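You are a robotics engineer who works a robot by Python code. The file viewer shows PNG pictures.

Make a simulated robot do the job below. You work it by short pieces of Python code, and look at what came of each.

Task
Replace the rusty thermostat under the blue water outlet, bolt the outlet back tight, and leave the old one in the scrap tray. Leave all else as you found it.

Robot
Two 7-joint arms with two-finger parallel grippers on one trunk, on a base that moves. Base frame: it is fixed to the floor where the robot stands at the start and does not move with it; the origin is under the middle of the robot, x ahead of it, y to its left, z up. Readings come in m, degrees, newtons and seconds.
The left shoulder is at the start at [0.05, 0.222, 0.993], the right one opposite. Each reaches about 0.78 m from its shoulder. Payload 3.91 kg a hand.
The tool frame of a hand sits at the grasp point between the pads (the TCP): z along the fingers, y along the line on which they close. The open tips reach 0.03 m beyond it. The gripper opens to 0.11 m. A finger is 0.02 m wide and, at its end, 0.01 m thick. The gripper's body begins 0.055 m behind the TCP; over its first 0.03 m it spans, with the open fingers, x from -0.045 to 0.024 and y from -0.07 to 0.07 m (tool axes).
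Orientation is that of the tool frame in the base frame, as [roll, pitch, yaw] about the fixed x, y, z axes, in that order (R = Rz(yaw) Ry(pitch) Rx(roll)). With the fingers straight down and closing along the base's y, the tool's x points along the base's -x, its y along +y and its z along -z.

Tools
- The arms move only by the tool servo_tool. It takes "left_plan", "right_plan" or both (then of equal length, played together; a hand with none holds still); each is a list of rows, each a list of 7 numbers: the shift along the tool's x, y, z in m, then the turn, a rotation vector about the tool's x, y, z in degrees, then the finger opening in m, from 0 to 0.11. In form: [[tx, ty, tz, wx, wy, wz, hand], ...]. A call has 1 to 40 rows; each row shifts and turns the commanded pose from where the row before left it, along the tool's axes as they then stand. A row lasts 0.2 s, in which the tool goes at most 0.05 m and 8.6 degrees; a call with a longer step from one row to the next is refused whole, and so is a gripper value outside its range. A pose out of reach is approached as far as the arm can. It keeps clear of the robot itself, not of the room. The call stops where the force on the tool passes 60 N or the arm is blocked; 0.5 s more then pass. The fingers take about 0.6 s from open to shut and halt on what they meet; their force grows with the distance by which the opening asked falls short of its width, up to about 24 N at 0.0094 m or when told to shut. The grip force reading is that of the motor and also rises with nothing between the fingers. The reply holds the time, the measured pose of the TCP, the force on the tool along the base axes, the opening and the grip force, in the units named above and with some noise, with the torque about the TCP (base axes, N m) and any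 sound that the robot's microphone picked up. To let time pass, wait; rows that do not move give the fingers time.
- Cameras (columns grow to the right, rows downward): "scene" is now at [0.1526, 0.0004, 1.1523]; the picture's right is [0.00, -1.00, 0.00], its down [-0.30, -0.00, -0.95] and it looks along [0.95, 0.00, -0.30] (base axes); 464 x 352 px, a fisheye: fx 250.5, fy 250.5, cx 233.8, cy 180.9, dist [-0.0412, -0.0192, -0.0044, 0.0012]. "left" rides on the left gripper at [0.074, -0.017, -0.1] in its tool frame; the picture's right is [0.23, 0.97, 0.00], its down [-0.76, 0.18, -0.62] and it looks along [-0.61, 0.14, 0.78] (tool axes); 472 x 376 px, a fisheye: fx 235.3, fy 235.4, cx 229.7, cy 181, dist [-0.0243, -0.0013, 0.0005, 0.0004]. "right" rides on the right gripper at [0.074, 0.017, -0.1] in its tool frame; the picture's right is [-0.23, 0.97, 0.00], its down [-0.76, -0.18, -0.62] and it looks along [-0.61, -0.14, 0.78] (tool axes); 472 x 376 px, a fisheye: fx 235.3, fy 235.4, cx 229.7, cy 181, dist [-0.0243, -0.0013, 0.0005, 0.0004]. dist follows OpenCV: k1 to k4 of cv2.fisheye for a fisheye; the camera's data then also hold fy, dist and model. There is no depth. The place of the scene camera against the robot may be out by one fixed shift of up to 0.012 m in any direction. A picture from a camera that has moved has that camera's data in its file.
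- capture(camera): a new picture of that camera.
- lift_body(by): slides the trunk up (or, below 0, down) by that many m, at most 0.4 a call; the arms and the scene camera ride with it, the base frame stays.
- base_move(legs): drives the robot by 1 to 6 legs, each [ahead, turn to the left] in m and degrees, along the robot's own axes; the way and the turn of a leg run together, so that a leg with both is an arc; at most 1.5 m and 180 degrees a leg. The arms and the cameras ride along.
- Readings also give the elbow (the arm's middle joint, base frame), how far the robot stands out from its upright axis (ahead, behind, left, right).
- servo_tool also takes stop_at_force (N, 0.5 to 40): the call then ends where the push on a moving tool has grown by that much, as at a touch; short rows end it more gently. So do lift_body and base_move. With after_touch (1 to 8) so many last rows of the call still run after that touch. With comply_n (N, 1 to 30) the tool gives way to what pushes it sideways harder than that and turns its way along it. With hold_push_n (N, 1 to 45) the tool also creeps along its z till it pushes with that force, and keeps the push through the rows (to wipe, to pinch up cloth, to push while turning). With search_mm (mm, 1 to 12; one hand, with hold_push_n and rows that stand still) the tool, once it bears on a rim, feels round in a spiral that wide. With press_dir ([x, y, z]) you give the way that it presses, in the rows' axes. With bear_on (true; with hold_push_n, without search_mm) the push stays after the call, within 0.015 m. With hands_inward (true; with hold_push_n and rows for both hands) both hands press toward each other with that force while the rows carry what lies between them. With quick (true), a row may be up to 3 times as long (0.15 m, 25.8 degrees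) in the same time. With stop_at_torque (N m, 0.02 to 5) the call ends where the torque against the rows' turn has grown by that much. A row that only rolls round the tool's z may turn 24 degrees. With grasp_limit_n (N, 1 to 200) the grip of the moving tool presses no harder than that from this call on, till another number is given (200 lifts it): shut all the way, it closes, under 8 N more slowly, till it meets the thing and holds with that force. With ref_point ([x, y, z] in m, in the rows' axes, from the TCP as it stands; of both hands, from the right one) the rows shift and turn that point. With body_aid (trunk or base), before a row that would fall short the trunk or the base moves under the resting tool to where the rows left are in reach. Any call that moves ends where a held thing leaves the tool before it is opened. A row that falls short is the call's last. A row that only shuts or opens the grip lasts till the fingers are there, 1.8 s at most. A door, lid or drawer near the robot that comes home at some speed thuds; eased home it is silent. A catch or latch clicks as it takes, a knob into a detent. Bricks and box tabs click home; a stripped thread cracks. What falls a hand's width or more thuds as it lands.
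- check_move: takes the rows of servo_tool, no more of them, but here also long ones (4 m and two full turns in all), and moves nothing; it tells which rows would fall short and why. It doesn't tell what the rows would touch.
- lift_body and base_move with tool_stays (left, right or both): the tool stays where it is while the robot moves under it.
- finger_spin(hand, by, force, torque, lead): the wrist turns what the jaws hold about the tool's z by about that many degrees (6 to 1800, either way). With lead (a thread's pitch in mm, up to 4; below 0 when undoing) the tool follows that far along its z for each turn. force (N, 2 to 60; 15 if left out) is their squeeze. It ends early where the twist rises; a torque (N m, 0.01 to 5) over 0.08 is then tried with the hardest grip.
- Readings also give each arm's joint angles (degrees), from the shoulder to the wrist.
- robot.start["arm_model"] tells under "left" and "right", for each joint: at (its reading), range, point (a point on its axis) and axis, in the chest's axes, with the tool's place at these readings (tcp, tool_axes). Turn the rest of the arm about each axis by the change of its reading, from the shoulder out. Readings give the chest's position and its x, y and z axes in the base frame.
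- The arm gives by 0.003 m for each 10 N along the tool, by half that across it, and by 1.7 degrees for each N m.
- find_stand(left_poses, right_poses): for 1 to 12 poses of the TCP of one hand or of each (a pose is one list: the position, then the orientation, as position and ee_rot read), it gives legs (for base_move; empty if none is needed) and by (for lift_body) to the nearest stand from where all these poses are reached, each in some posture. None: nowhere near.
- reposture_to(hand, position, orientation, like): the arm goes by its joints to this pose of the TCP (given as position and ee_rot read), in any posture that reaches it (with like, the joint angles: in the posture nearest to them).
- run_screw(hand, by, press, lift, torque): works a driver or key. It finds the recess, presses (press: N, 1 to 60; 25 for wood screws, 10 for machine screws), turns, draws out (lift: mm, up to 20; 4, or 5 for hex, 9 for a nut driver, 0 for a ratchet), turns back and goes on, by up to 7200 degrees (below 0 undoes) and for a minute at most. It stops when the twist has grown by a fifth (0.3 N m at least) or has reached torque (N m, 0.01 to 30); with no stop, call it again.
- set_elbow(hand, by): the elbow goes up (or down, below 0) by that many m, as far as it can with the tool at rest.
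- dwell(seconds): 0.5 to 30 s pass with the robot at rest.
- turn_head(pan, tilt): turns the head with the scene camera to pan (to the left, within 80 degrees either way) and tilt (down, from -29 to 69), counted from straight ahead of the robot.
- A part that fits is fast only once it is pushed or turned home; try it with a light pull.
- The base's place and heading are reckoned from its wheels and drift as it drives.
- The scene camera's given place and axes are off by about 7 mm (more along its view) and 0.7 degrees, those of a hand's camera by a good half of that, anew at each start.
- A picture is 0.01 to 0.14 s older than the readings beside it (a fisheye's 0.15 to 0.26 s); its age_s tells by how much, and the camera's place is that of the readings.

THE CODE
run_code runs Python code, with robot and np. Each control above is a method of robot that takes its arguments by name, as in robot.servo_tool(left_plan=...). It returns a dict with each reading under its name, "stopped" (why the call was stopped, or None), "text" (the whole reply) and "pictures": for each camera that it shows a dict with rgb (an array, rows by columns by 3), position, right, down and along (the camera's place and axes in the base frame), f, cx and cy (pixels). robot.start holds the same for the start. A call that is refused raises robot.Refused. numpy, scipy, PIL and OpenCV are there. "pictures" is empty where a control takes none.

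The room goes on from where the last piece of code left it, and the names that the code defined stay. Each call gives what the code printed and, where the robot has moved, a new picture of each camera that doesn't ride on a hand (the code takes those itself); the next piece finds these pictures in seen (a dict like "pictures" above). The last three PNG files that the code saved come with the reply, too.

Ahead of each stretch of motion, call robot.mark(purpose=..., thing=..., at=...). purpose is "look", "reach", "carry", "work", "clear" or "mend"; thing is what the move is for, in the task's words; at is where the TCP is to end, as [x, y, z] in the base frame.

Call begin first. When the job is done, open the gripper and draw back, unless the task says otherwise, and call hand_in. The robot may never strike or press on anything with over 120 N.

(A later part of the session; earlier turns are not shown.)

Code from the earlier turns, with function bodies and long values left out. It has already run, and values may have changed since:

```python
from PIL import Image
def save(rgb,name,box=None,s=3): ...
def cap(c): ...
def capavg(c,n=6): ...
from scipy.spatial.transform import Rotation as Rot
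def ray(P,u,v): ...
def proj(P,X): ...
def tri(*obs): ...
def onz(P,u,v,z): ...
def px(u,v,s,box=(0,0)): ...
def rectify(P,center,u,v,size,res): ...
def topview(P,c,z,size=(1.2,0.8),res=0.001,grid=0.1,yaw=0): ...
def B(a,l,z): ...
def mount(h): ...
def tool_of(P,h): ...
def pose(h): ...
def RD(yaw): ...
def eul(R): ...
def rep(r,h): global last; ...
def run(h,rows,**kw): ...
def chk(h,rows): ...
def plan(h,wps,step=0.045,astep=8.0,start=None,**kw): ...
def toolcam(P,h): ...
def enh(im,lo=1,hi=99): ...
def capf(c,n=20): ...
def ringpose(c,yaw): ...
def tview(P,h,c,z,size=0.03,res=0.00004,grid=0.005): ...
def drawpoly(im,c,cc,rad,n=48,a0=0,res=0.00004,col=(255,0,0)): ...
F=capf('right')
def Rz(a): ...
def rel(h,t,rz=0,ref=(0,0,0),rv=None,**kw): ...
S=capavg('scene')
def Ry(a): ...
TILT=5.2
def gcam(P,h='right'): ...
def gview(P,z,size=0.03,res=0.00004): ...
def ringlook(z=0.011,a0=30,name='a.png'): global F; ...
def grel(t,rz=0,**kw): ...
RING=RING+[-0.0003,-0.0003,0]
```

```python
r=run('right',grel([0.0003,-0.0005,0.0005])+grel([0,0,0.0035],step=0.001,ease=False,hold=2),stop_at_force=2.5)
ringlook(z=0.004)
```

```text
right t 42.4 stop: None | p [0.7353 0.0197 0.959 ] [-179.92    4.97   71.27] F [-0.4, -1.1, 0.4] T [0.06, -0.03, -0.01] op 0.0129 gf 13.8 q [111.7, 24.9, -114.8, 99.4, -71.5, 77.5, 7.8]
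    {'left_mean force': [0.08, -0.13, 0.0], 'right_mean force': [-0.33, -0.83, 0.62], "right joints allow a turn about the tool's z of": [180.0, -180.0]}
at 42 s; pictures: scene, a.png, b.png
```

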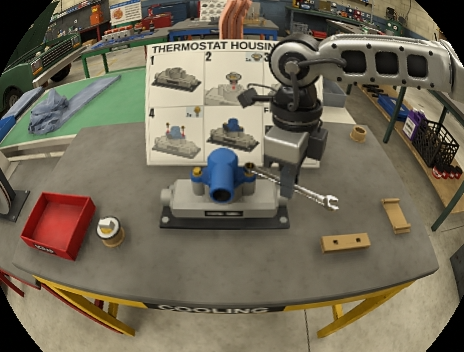

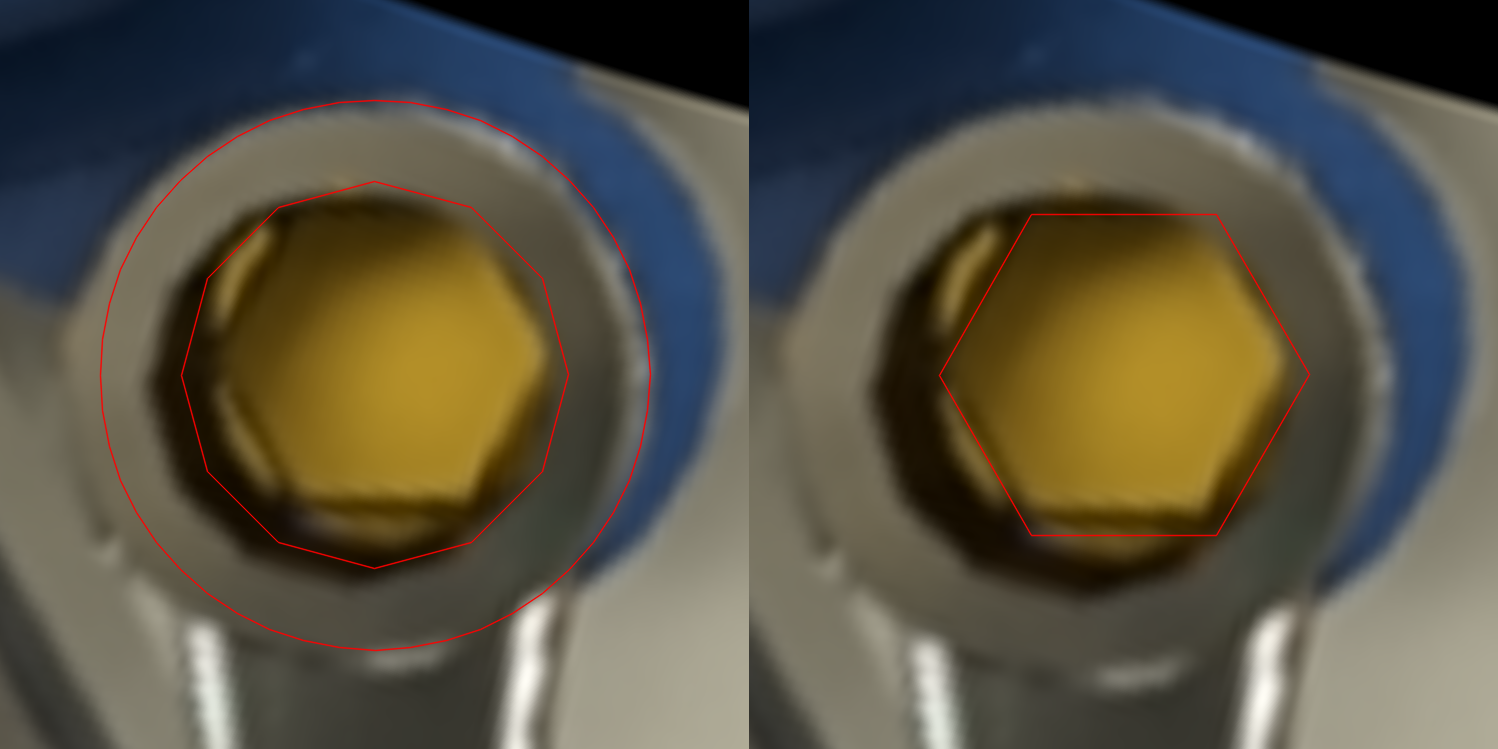

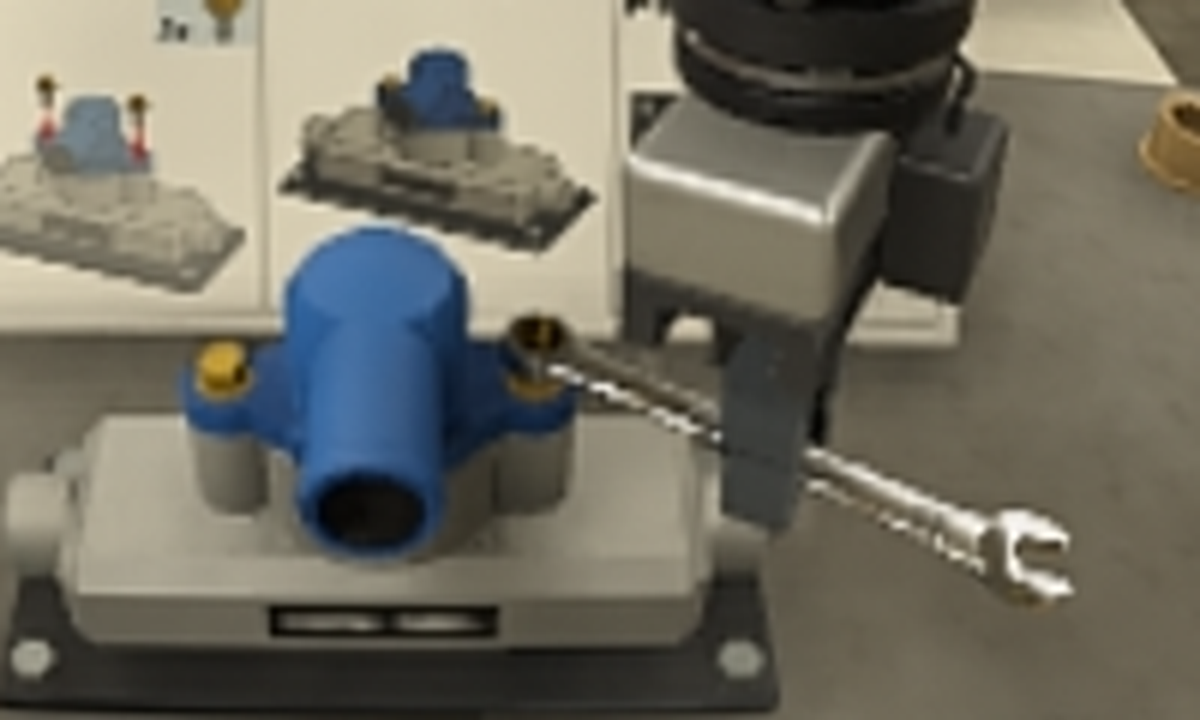

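```python
def gpath(pts,op=0.0):
    """pts: absolute (x,y,z,rz,ry) in the spanner frame as it stands"""
    G=Ry(TILT);p=np.zeros(3);R=np.eye(3);rows=[]
    for x,y,z,rz,ry in pts:
        Q=G@Rz(rz)@Ry(ry)@G.T;q=RING+G@np.array([x,y,z])-Q@RING
        rows.append([*map(float,R.T@(q-p)),*map(float,Rot.from_matrix(R.T@Q).as_rotvec(degrees=True)),op]);p,R=q,Q
    return rows
m=0.001
pts=[(0.5*m,0,0,0,-1),(0.9*m,0,0.2*m,0,-2),(1.2*m,0.3*m,0.5*m,-2,-2),(0.8*m,0.5*m,0.8*m,-4,-2),(0.5*m,0,1.1*m,-2,-2),(0.8*m,-0.4*m,1.4*m,0,-2),(0.8*m,0,1.7*m,0,-2)]
r=run('right',gpath(pts)+[[0]*7]*3)
TILT+=2;RING=RING+[-0.0002,-0.0004,-0.0027]
ringlook(z=0.007)
```

```text
right t 44.5 stop: None | p [0.7353 0.021  0.9597] [179.75   7.22  71.22] F [-0.7, -0.5, 0.6] T [0.06, -0.06, -0.01] op 0.0129 gf 14.0 q [111.4, 23.2, -114.8, 97.4, -70.8, 79.7, 7.5]
    {'left_mean force': [0.11, 0.06, -0.17], 'right_mean force': [0.28, -0.23, 0.85], "right joints allow a turn about the tool's z of": [180.0, -180.0]}
at 45 s; pictures: scene, a.png, b.png
```

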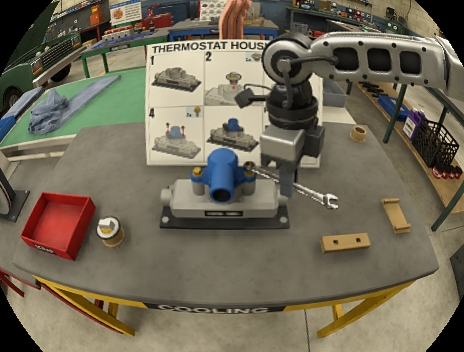

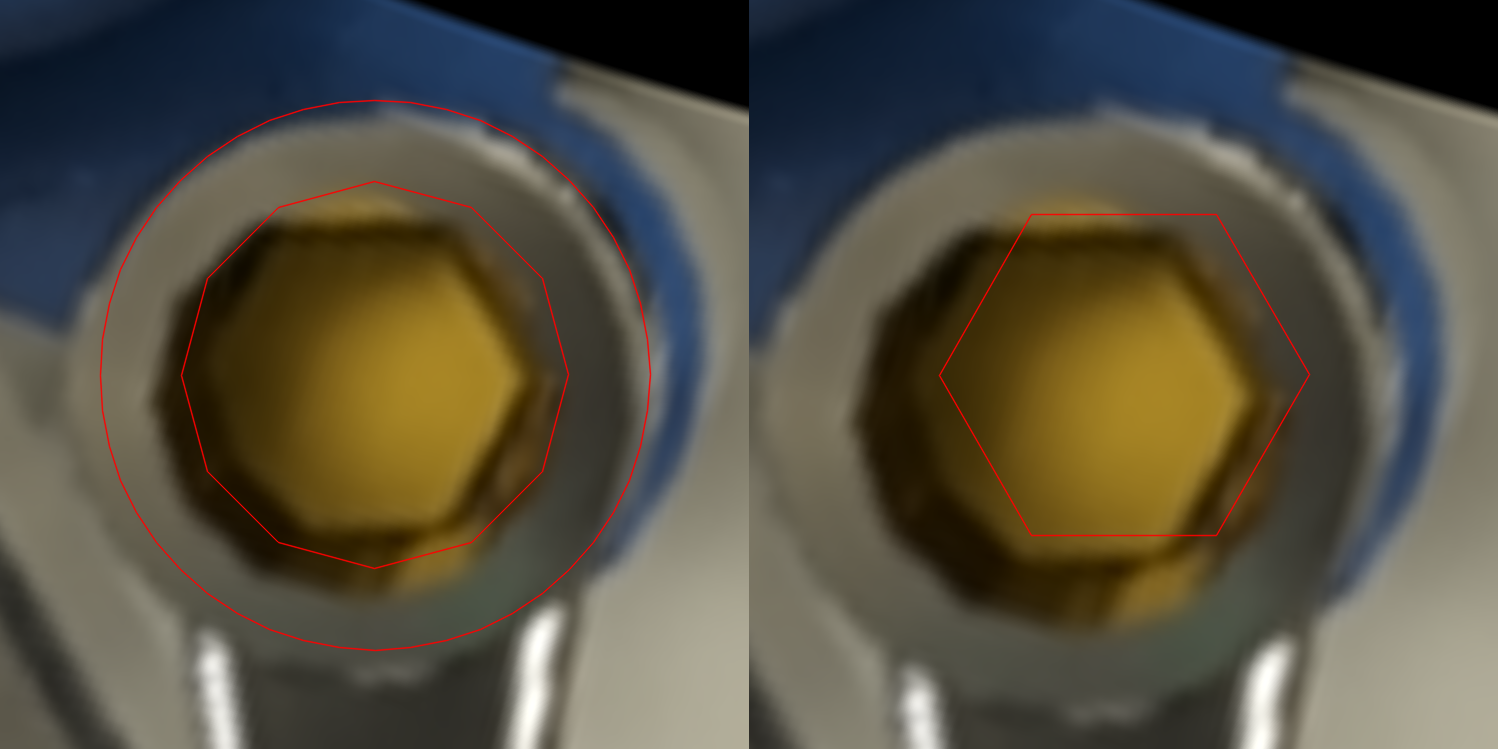

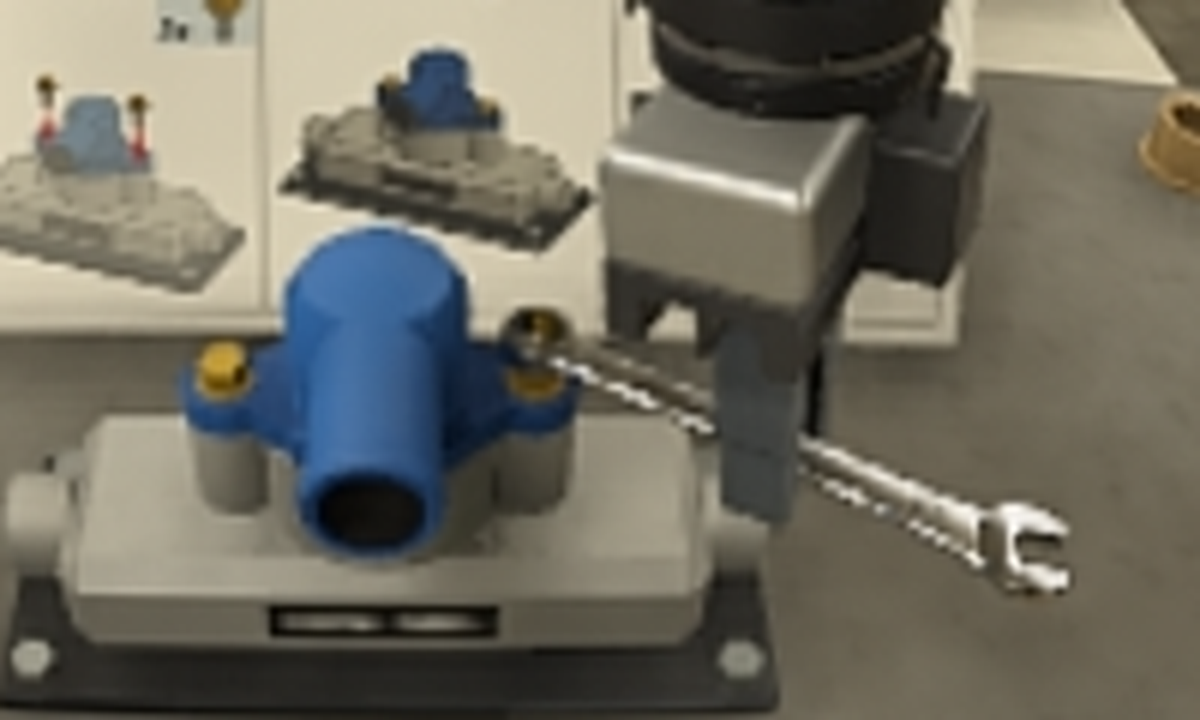

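```python
RING=RING+Ry(TILT)@np.array([-1.0*m,-0.9*m,-2.3*m])
pts=[(0,-0.5*m,0,-1,-1)]+[(0,-0.6*m,0.12*m*i,-1-2*i,-2) for i in range(1,8)]
r=run('right',gpath(pts)+[[0]*7]*3,stop_at_force=4)
TILT+=2
ringlook(z=0.007,a0=45)
```

```text
right t 46.9 stop: None | p [0.7535 0.0191 0.9624] [-179.89    9.1    86.26] F [0.1, -1.1, -0.2] T [0.03, -0.04, 0.01] op 0.0129 gf 14.1 q [110.2, 22.1, -113.9, 93.6, -72.9, 82.7, -9.2]
    {'left_mean force': [-0.03, 0.36, 0.04], 'right_mean force': [0.22, -0.59, -0.44], "right joints allow a turn about the tool's z of": [190.0, -160.0]}
at 47 s; pictures: scene, a.png, b.png
```

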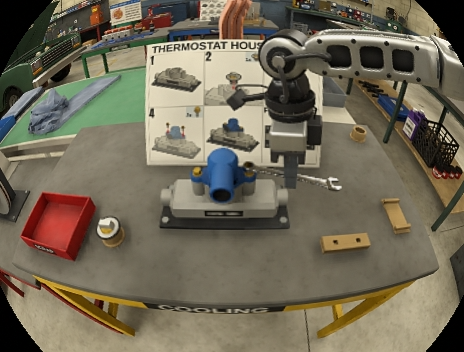

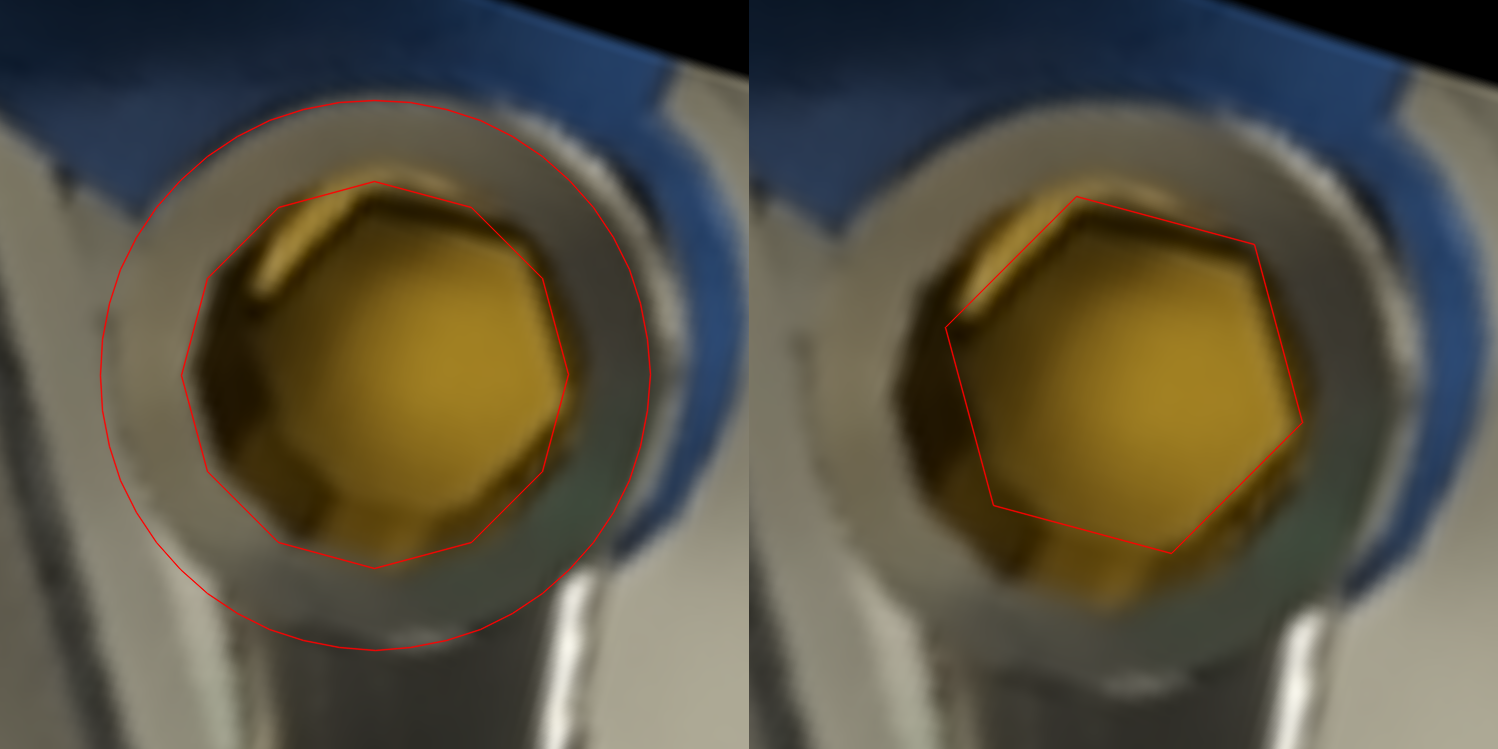

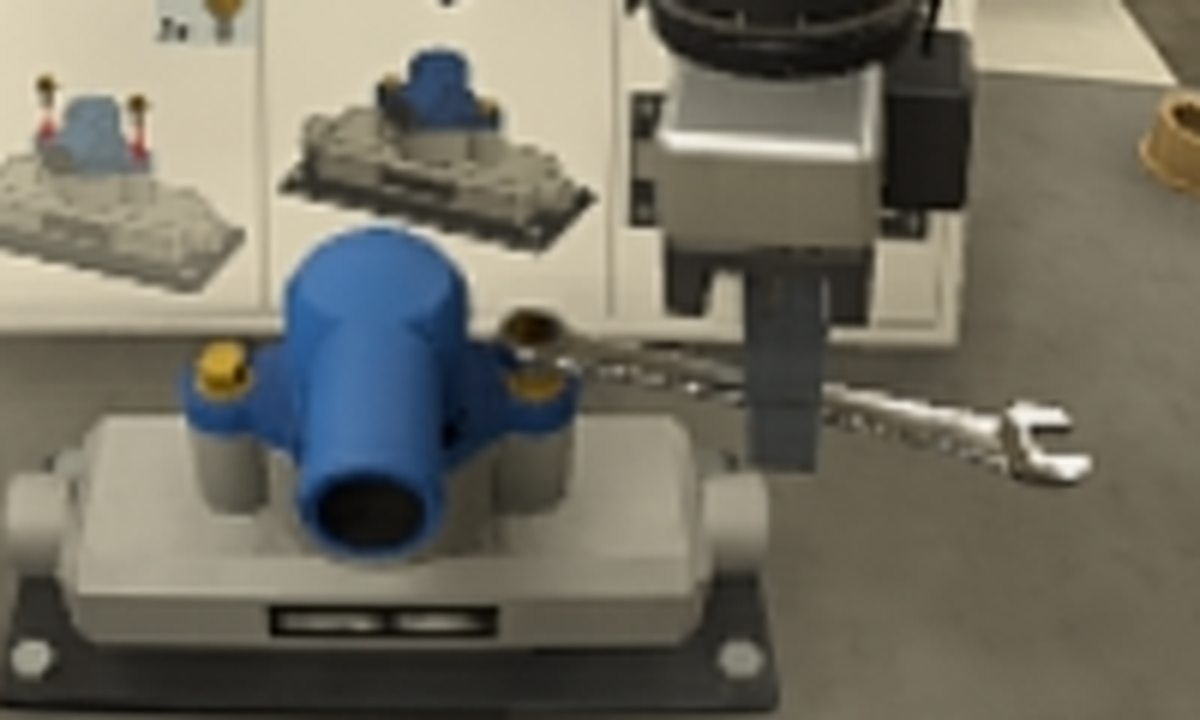

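```python
RING=RING+Ry(TILT)@np.array([0.4*m,0.4*m,1.0*m])
pts=[(-0.3*m,0,0.7*m,0,0),(-0.4*m,0,1.5*m,0,0),(-0.4*m,0,2.3*m,0,0),(-0.4*m,0,3*m,0,0)]
r=run('right',gpath(pts)+[[0]*7]*3,stop_at_force=3)
ringlook(z=0.004,a0=45)
```

```text
right t 48.5 stop: None | p [0.7541 0.0187 0.9583] [179.89   9.27  86.21] F [0.7, -1.2, 0.3] T [0.1, -0.03, -0.02] op 0.0129 gf 14.0 q [109.9, 21.9, -114.1, 93.6, -73.3, 82.4, -9.0]
    {'left_mean force': [0.24, -0.12, -0.36], 'right_mean force': [-0.27, -0.24, 0.27], "right joints allow a turn about the tool's z of": [190.0, -160.0]}
at 49 s; pictures: scene, a.png, b.png
```

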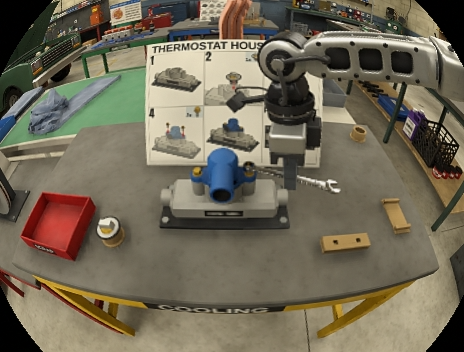

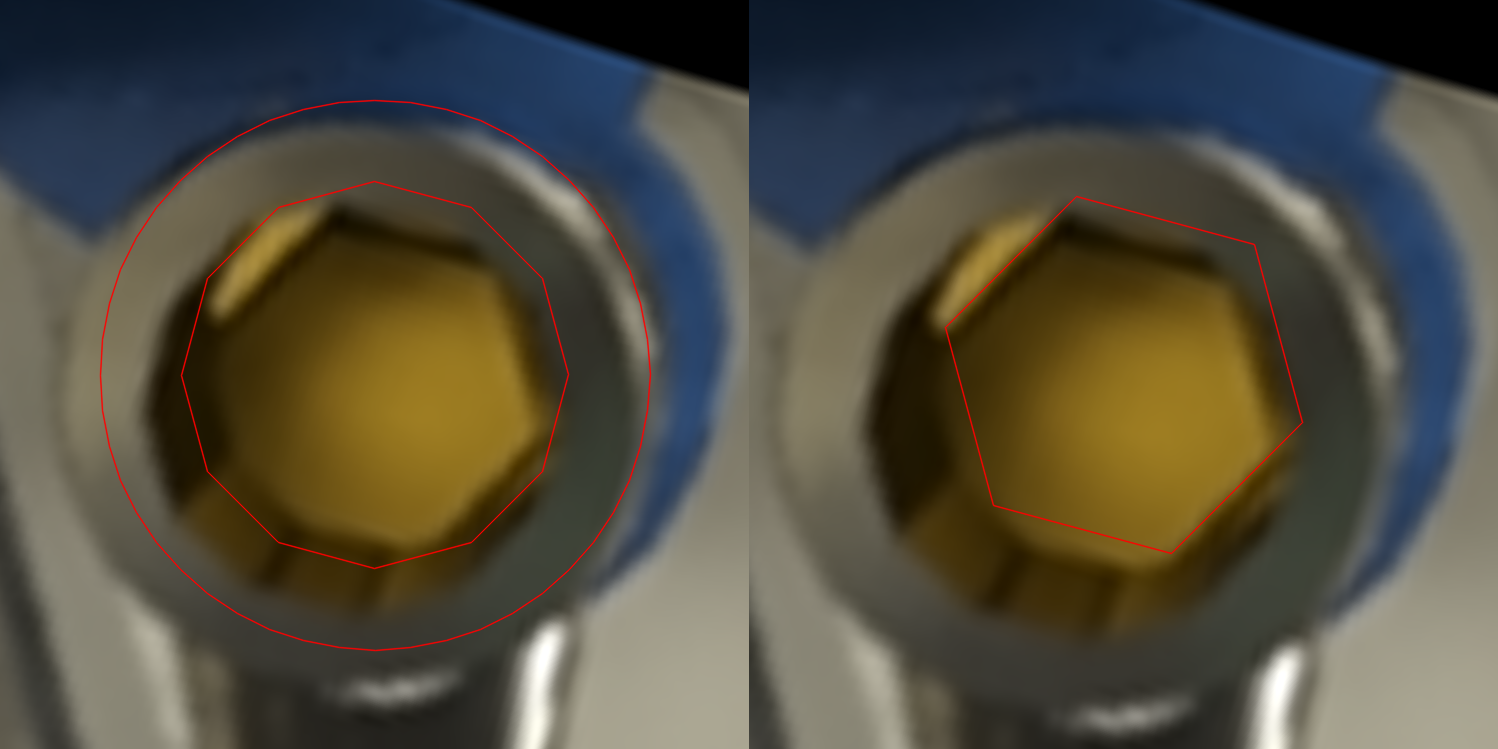

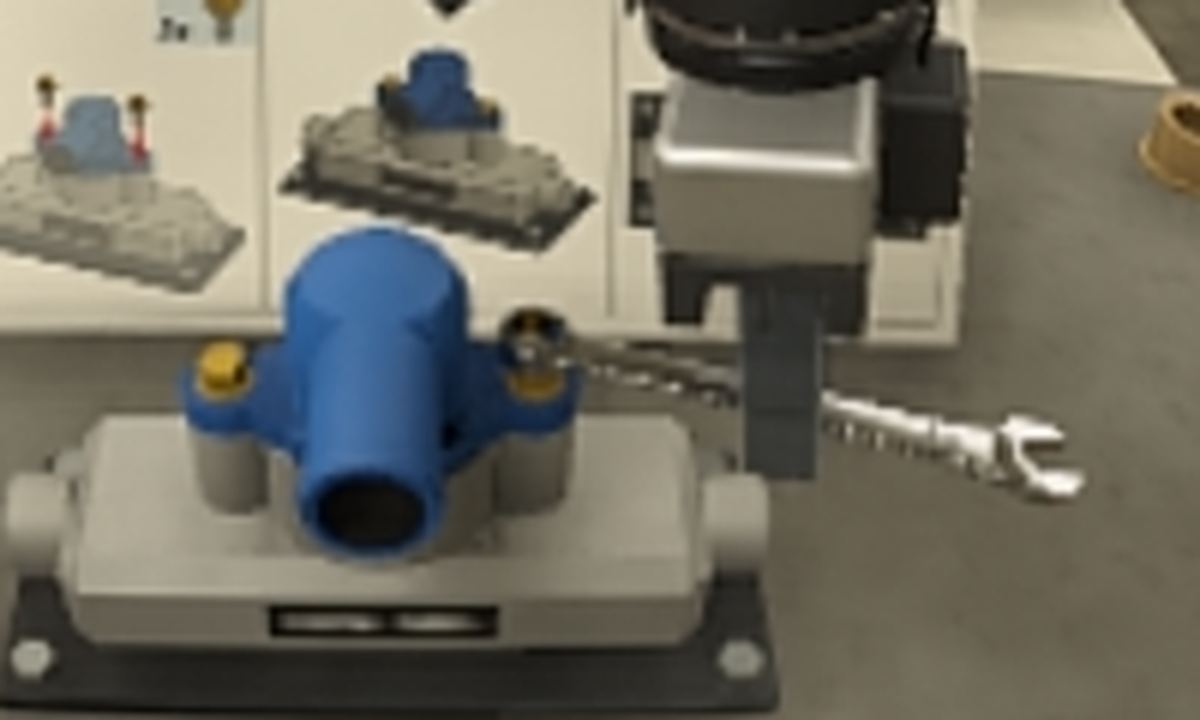

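```python
RING=RING+Ry(TILT)@np.array([-0.7*m,-0.6*m,-2.5*m])
pts=[(-0.2*m,0,0,-1,-1)]+[(-0.3*m,0,0.15*m*i,-1-2*i,-2) for i in range(1,8)]+[(-0.3*m,0,1.8*m,-15,-2)]
r=run('right',gpath(pts)+[[0]*7]*3,stop_at_force=4)
TILT+=2
ringlook(z=0.007,a0=60);print(RING,TILT)
```

```text
right t 51.1 stop: None | p [0.7732 0.0219 0.9603] [-179.8    11.16  101.25] F [0.1, 0.4, -0.3] T [0.09, 0.06, -0.01] op 0.0129 gf 14.1 q [108.9, 20.1, -113.5, 89.7, -76.2, 84.1, -25.1]
    {'left_mean force': [-0.08, 0.22, 0.03], 'right_mean force': [0.22, 0.39, 0.7], "right joints allow a turn about the tool's z of": [210.0, -140.0]}
[ 0.07438366 -0.0029     -0.00078927] 11.2
at 51 s; pictures: scene, a.png, b.png
```

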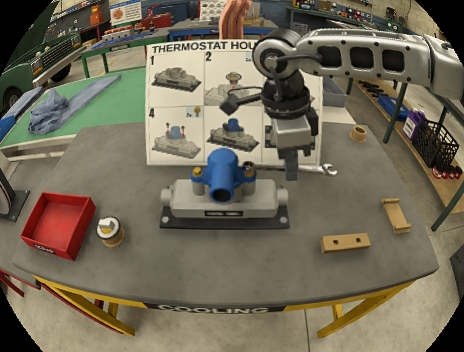

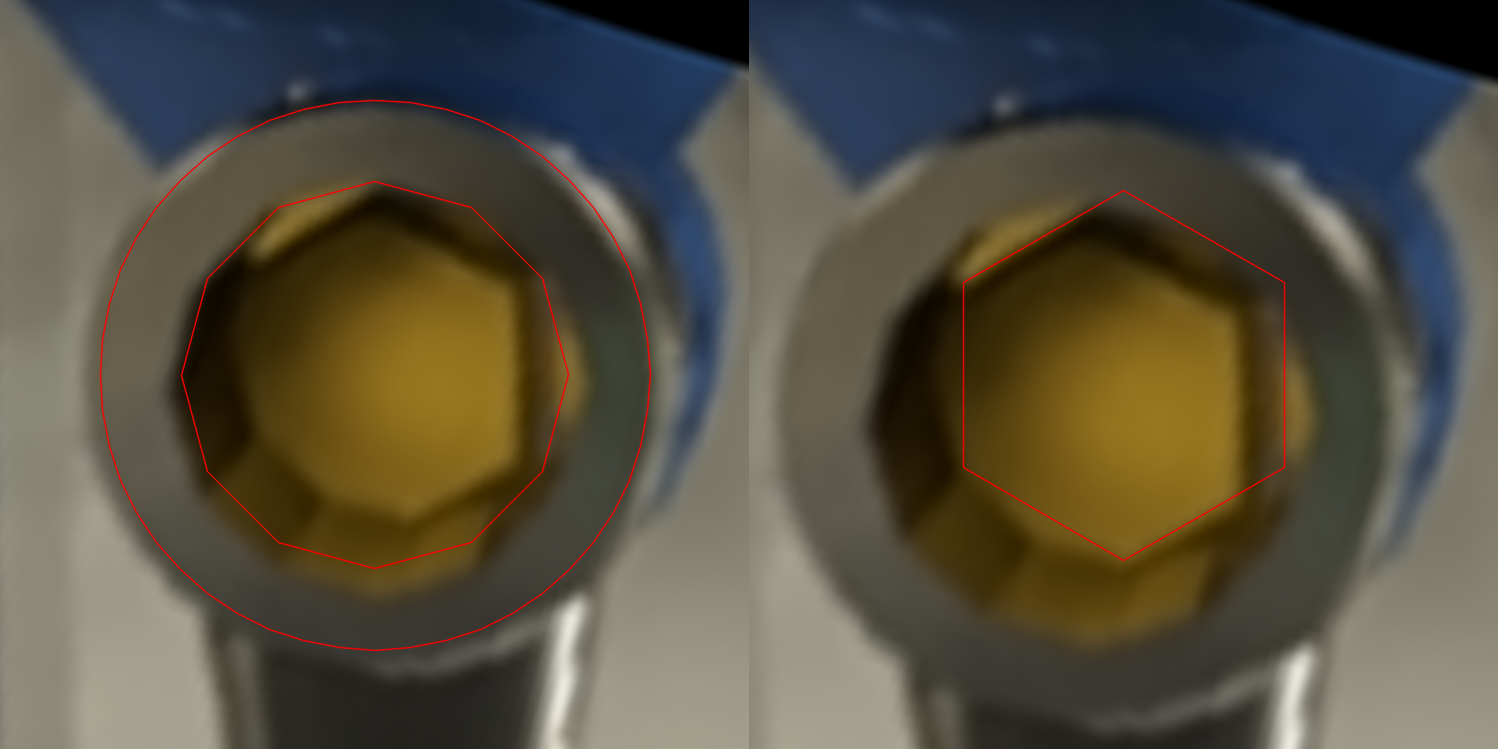

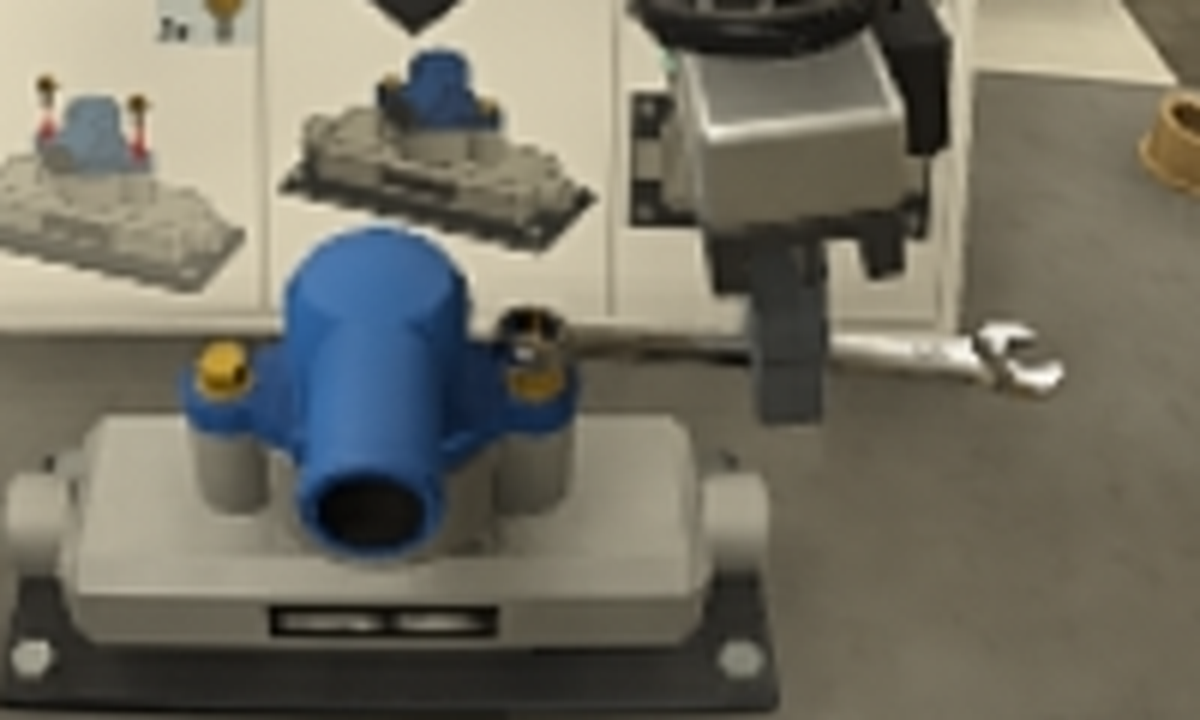

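```python
pts=[(-0.5*m,-0.7*m,0,-1,0),(-0.9*m,-1.4*m,0.3*m,-2,0),(-1.1*m,-1.7*m,0.7*m,-3,0),(-0.9*m,-1.4*m,1.2*m,-2,0),(-0.9*m,-1.4*m,1.8*m,-2,0)]
r=run('right',gpath(pts)+[[0]*7]*3,stop_at_force=4)
ringlook(z=0.007,a0=60);print(RING,TILT)
```

```text
right t 52.9 stop: None | p [0.7752 0.0195 0.9586] [-179.76   11.29  103.28] F [-0.6, 0.0, -0.2] T [0.03, 0.01, 0.05] op 0.0129 gf 14.3 q [108.6, 20.3, -113.6, 89.9, -76.9, 84.0, -27.1]
    {'left_mean force': [-0.11, 0.12, 0.05], 'right_mean force': [-0.3, -0.24, -0.24], "right joints allow a turn about the tool's z of": [210.0, -140.0]}
[ 0.07438366 -0.0029     -0.00078927] 11.2
at 53 s; pictures: scene, a.png, b.png
```

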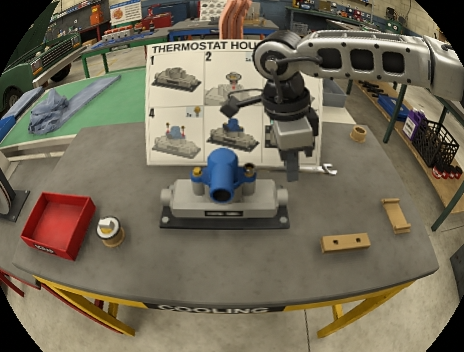

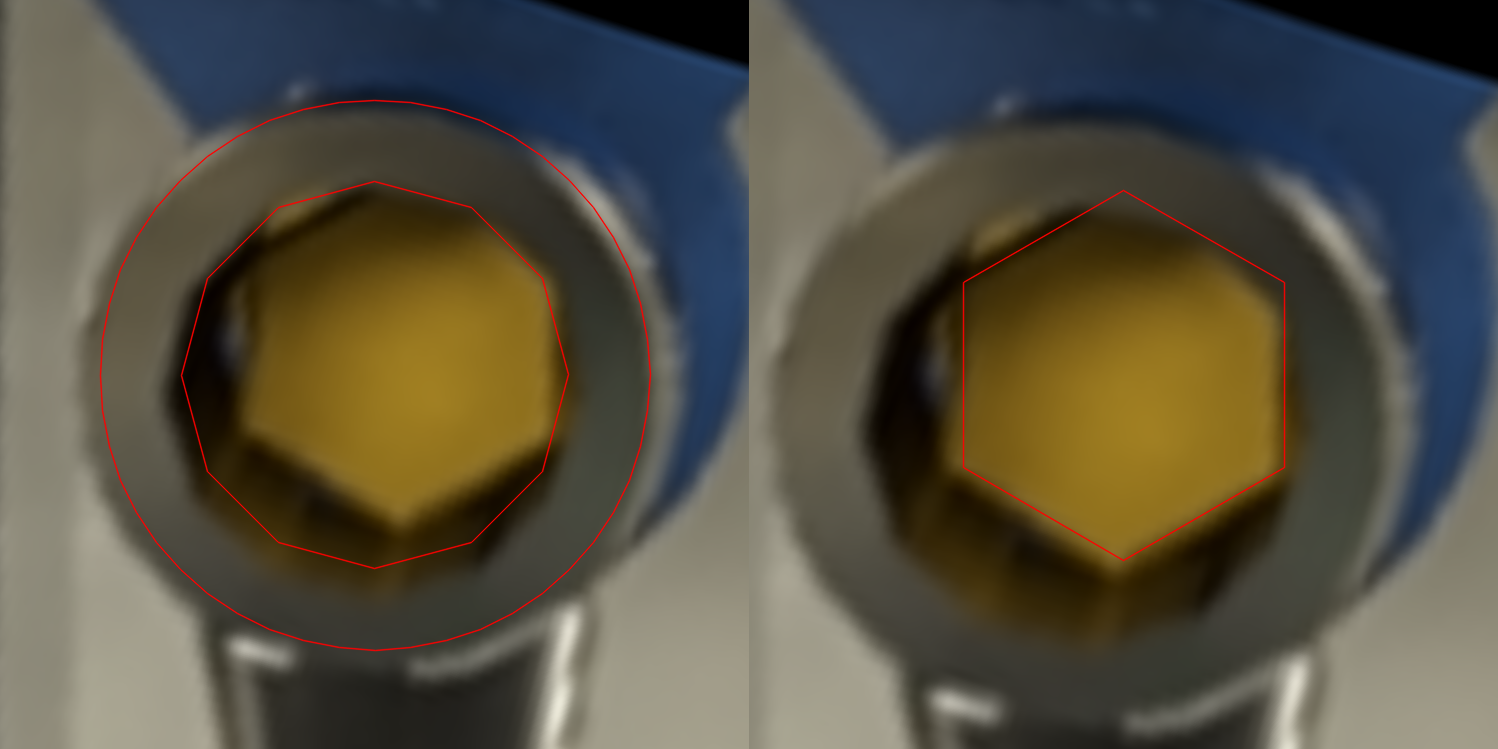

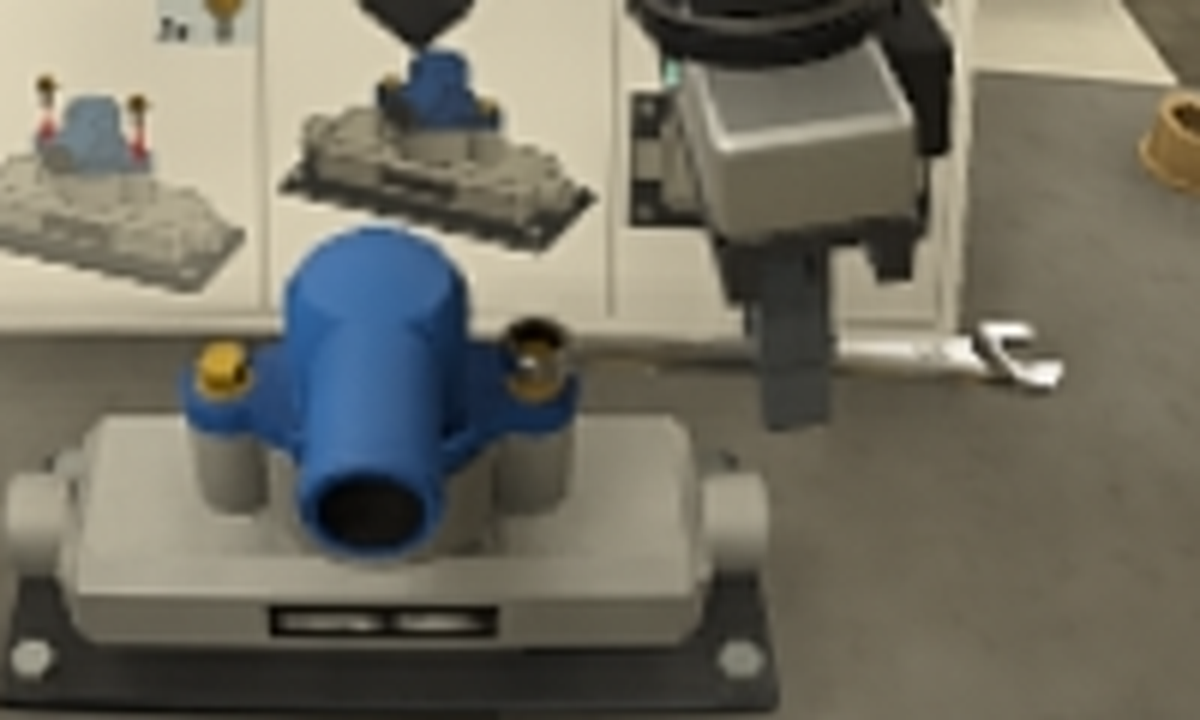

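```python
RING=RING+Ry(TILT)@np.array([0.0*m,0.5*m,-2.8*m])
pts=[(0,0,1.0*m*i,0,-0.4*i) for i in range(1,6)]
r=run('right',gpath(pts)+[[0]*7]*3,stop_at_force=4);TILT+=2
ringlook(z=0.002,a0=60);print(RING,TILT)
```

```text
right t 54.7 stop: None | p [0.7748 0.0215 0.9544] [-179.94   13.33  103.36] F [-2.2, -1.0, 0.2] T [0.05, 0.04, 0.14] op 0.0129 gf 13.6 q [108.5, 18.7, -114.4, 89.1, -77.5, 84.9, -26.5]
    {'left_mean force': [-0.18, -0.11, 0.28], 'right_mean force': [-1.93, -1.16, 0.12], "right joints allow a turn about the tool's z of": [210.0, -140.0]}
[ 0.0738398  -0.0024     -0.00353595] 13.2
at 55 s; pictures: scene, a.png, b.png
```

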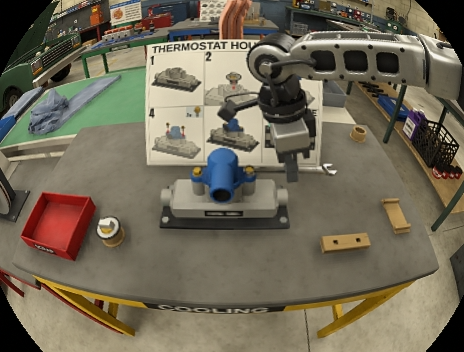

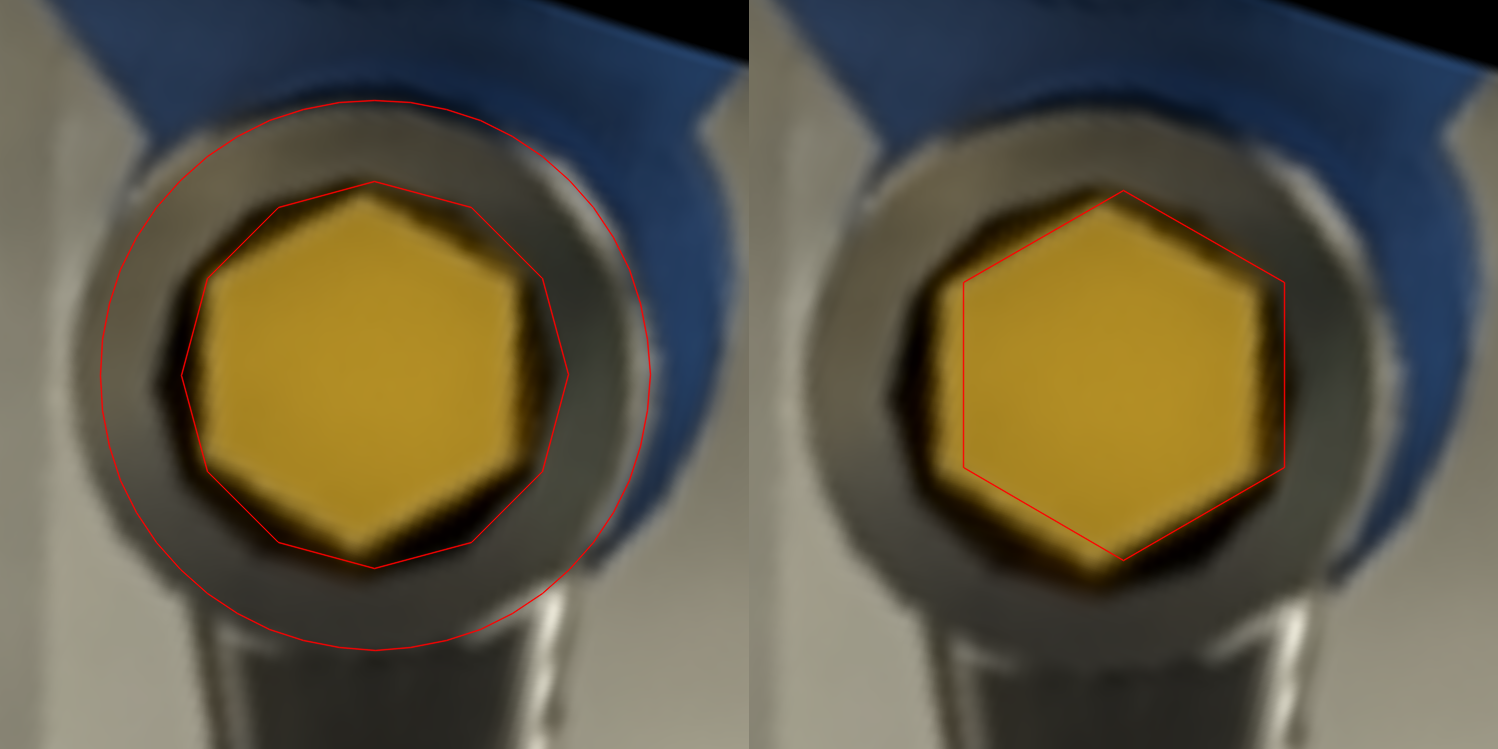

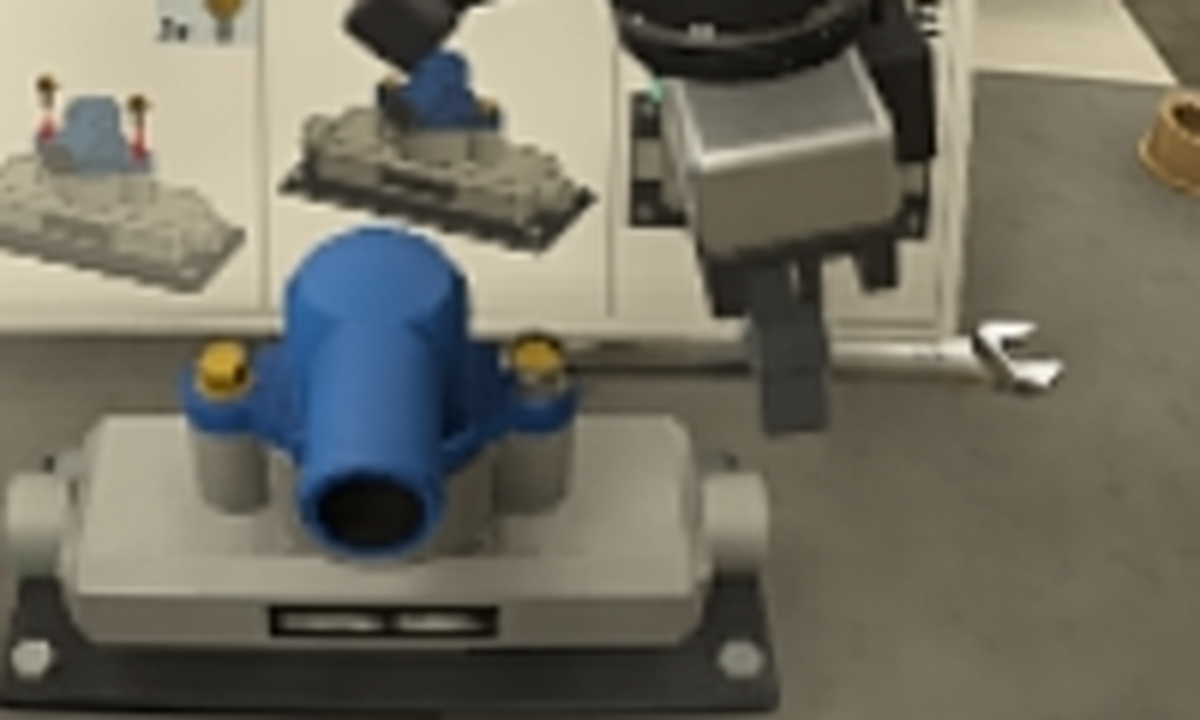

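```python
RING=RING+Ry(TILT)@np.array([-0.2*m,-0.7*m,-1.0*m])
p,R=pose('right');BR=p+R@RING;print('bolt R',BR)
def boltq(r):
    p,R=pose('right');Fo=np.array(r.get('right_mean force',r['right_contact_force']));T=np.array(r['right_wrist_torque'])
    return float((T+np.cross(-R@RING,Fo))[2])
robot.mark(purpose='work',thing='loosen the right bolt with the spanner',at=[0.81,0.04,0.954])
qs=[]
for i in range(3):
    r=run('right',gpath([(0,0,0,-1.5,0),(0,0,0,-3,0)]),stop_at_force=30,grasp_limit_n=200);qs.append(boltq(r));print('TORQUE',qs[-1])
    if r['stopped'] or abs(qs[-1])>2.5: break
ringlook(z=0.001,a0=60)
```

```text
bolt R [0.75506919 0.09128354 0.94179435]
right t 55.5 stop: None | p [0.777  0.022  0.9548] [179.96  13.48 105.95] F [-2.9, 0.1, -1.1] T [-0.06, 0.0, 0.07] op 0.0125 gf 24.1 q [109.2, 18.3, -115.4, 89.0, -77.4, 83.9, -29.1]
    {"right joints allow a turn about the tool's z of": [210.0, -140.0]}
TORQUE -0.12721348529165294
right t 56.2 stop: None | p [0.7816 0.0222 0.9545] [179.85  13.44 108.95] F [-3.4, -1.4, -1.3] T [-0.11, -0.05, 0.12] op 0.0125 gf 24.6 q [109.0, 18.3, -115.2, 88.7, -78.2, 83.5, -32.3]
    {"right joints allow a turn about the tool's z of": [210.0, -140.0]}
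TORQUE -0.14657172150317116
right t 57.1 stop: None | p [0.7837 0.0244 0.9546] [179.99  13.49 112.16] F [-3.0, -1.9, -0.8] T [-0.06, -0.05, 0.17] op 0.0125 gf 24.5 q [108.8, 18.1, -115.1, 88.1, -78.8, 83.5, -35.7]
    {"right joints allow a turn about the tool's z of": [220.0, -130.0]}
TORQUE -0.08510256901446292
at 57 s; pictures: scene, a.png, b.png
```

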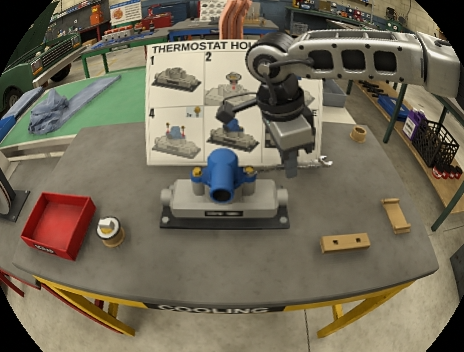

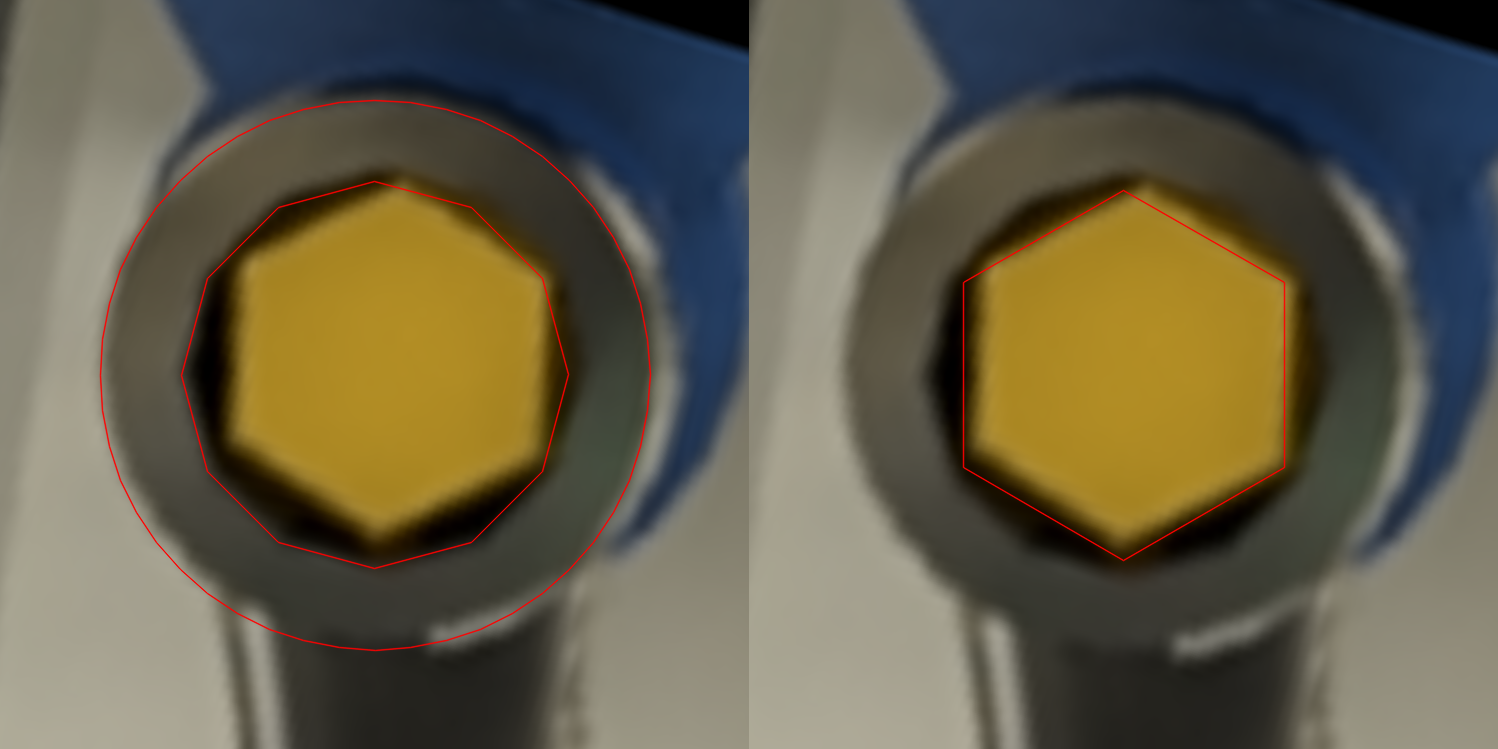

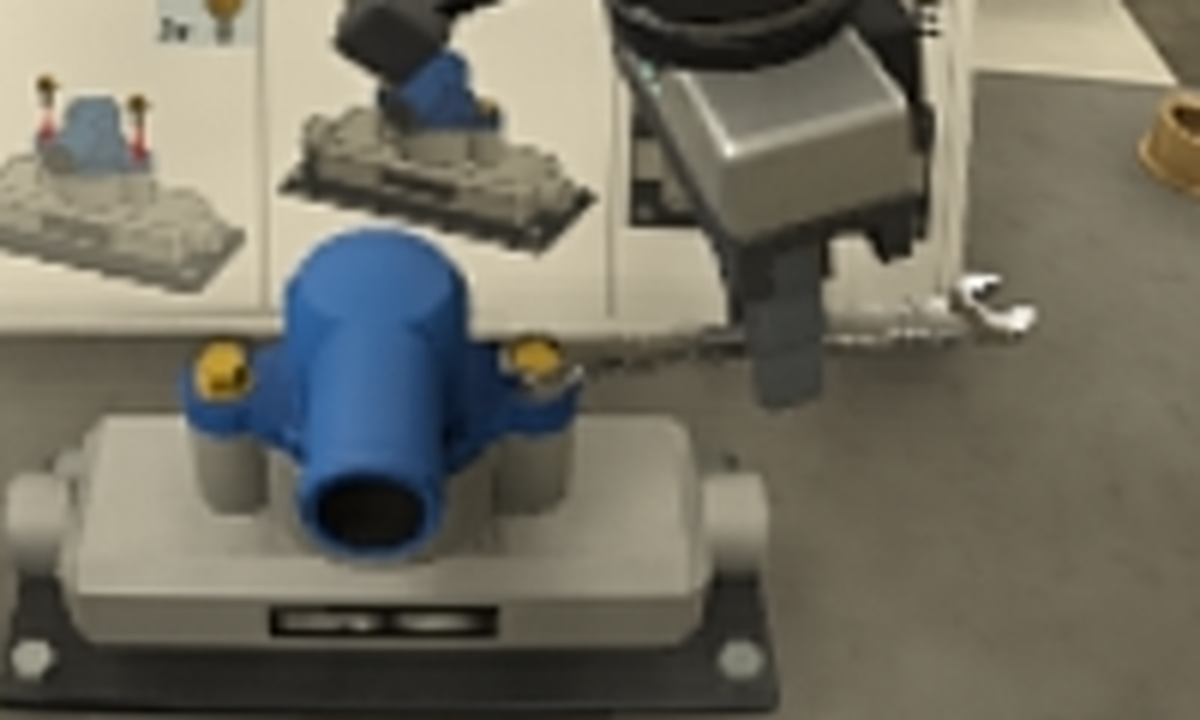

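```python
RING=RING+Ry(TILT)@np.array([0.4*m,0.6*m,0])
for i in range(2):
    r=run('right',gpath([(0,0,0,-3*k,0) for k in range(1,6)]),stop_at_force=30);print('TORQUE',boltq(r))
    if r['stopped']: break
ringlook(z=0.001,a0=60)
```

```text
right t 58.6 stop: None | p [0.8011 0.0342 0.9569] [-179.53   13.49  127.57] F [-2.5, -3.7, -1.2] T [-0.13, -0.04, 0.28] op 0.0125 gf 24.2 q [107.7, 17.2, -114.0, 85.5, -81.6, 82.2, -51.4]
    {"right joints allow a turn about the tool's z of": [230.0, -120.0]}
TORQUE -0.032111633868975975
right t 60.0 stop: None | p [0.8144 0.0467 0.9543] [-179.63   13.35  142.63] F [-3.5, -3.0, -2.3] T [-0.09, -0.01, 0.36] op 0.0125 gf 23.9 q [106.5, 16.4, -112.8, 83.4, -84.1, 80.0, -66.6]
    {"right joints allow a turn about the tool's z of": [240.0, -100.0]}
TORQUE 0.03384947660060672
at 60 s; pictures: scene, a.png, b.png
```

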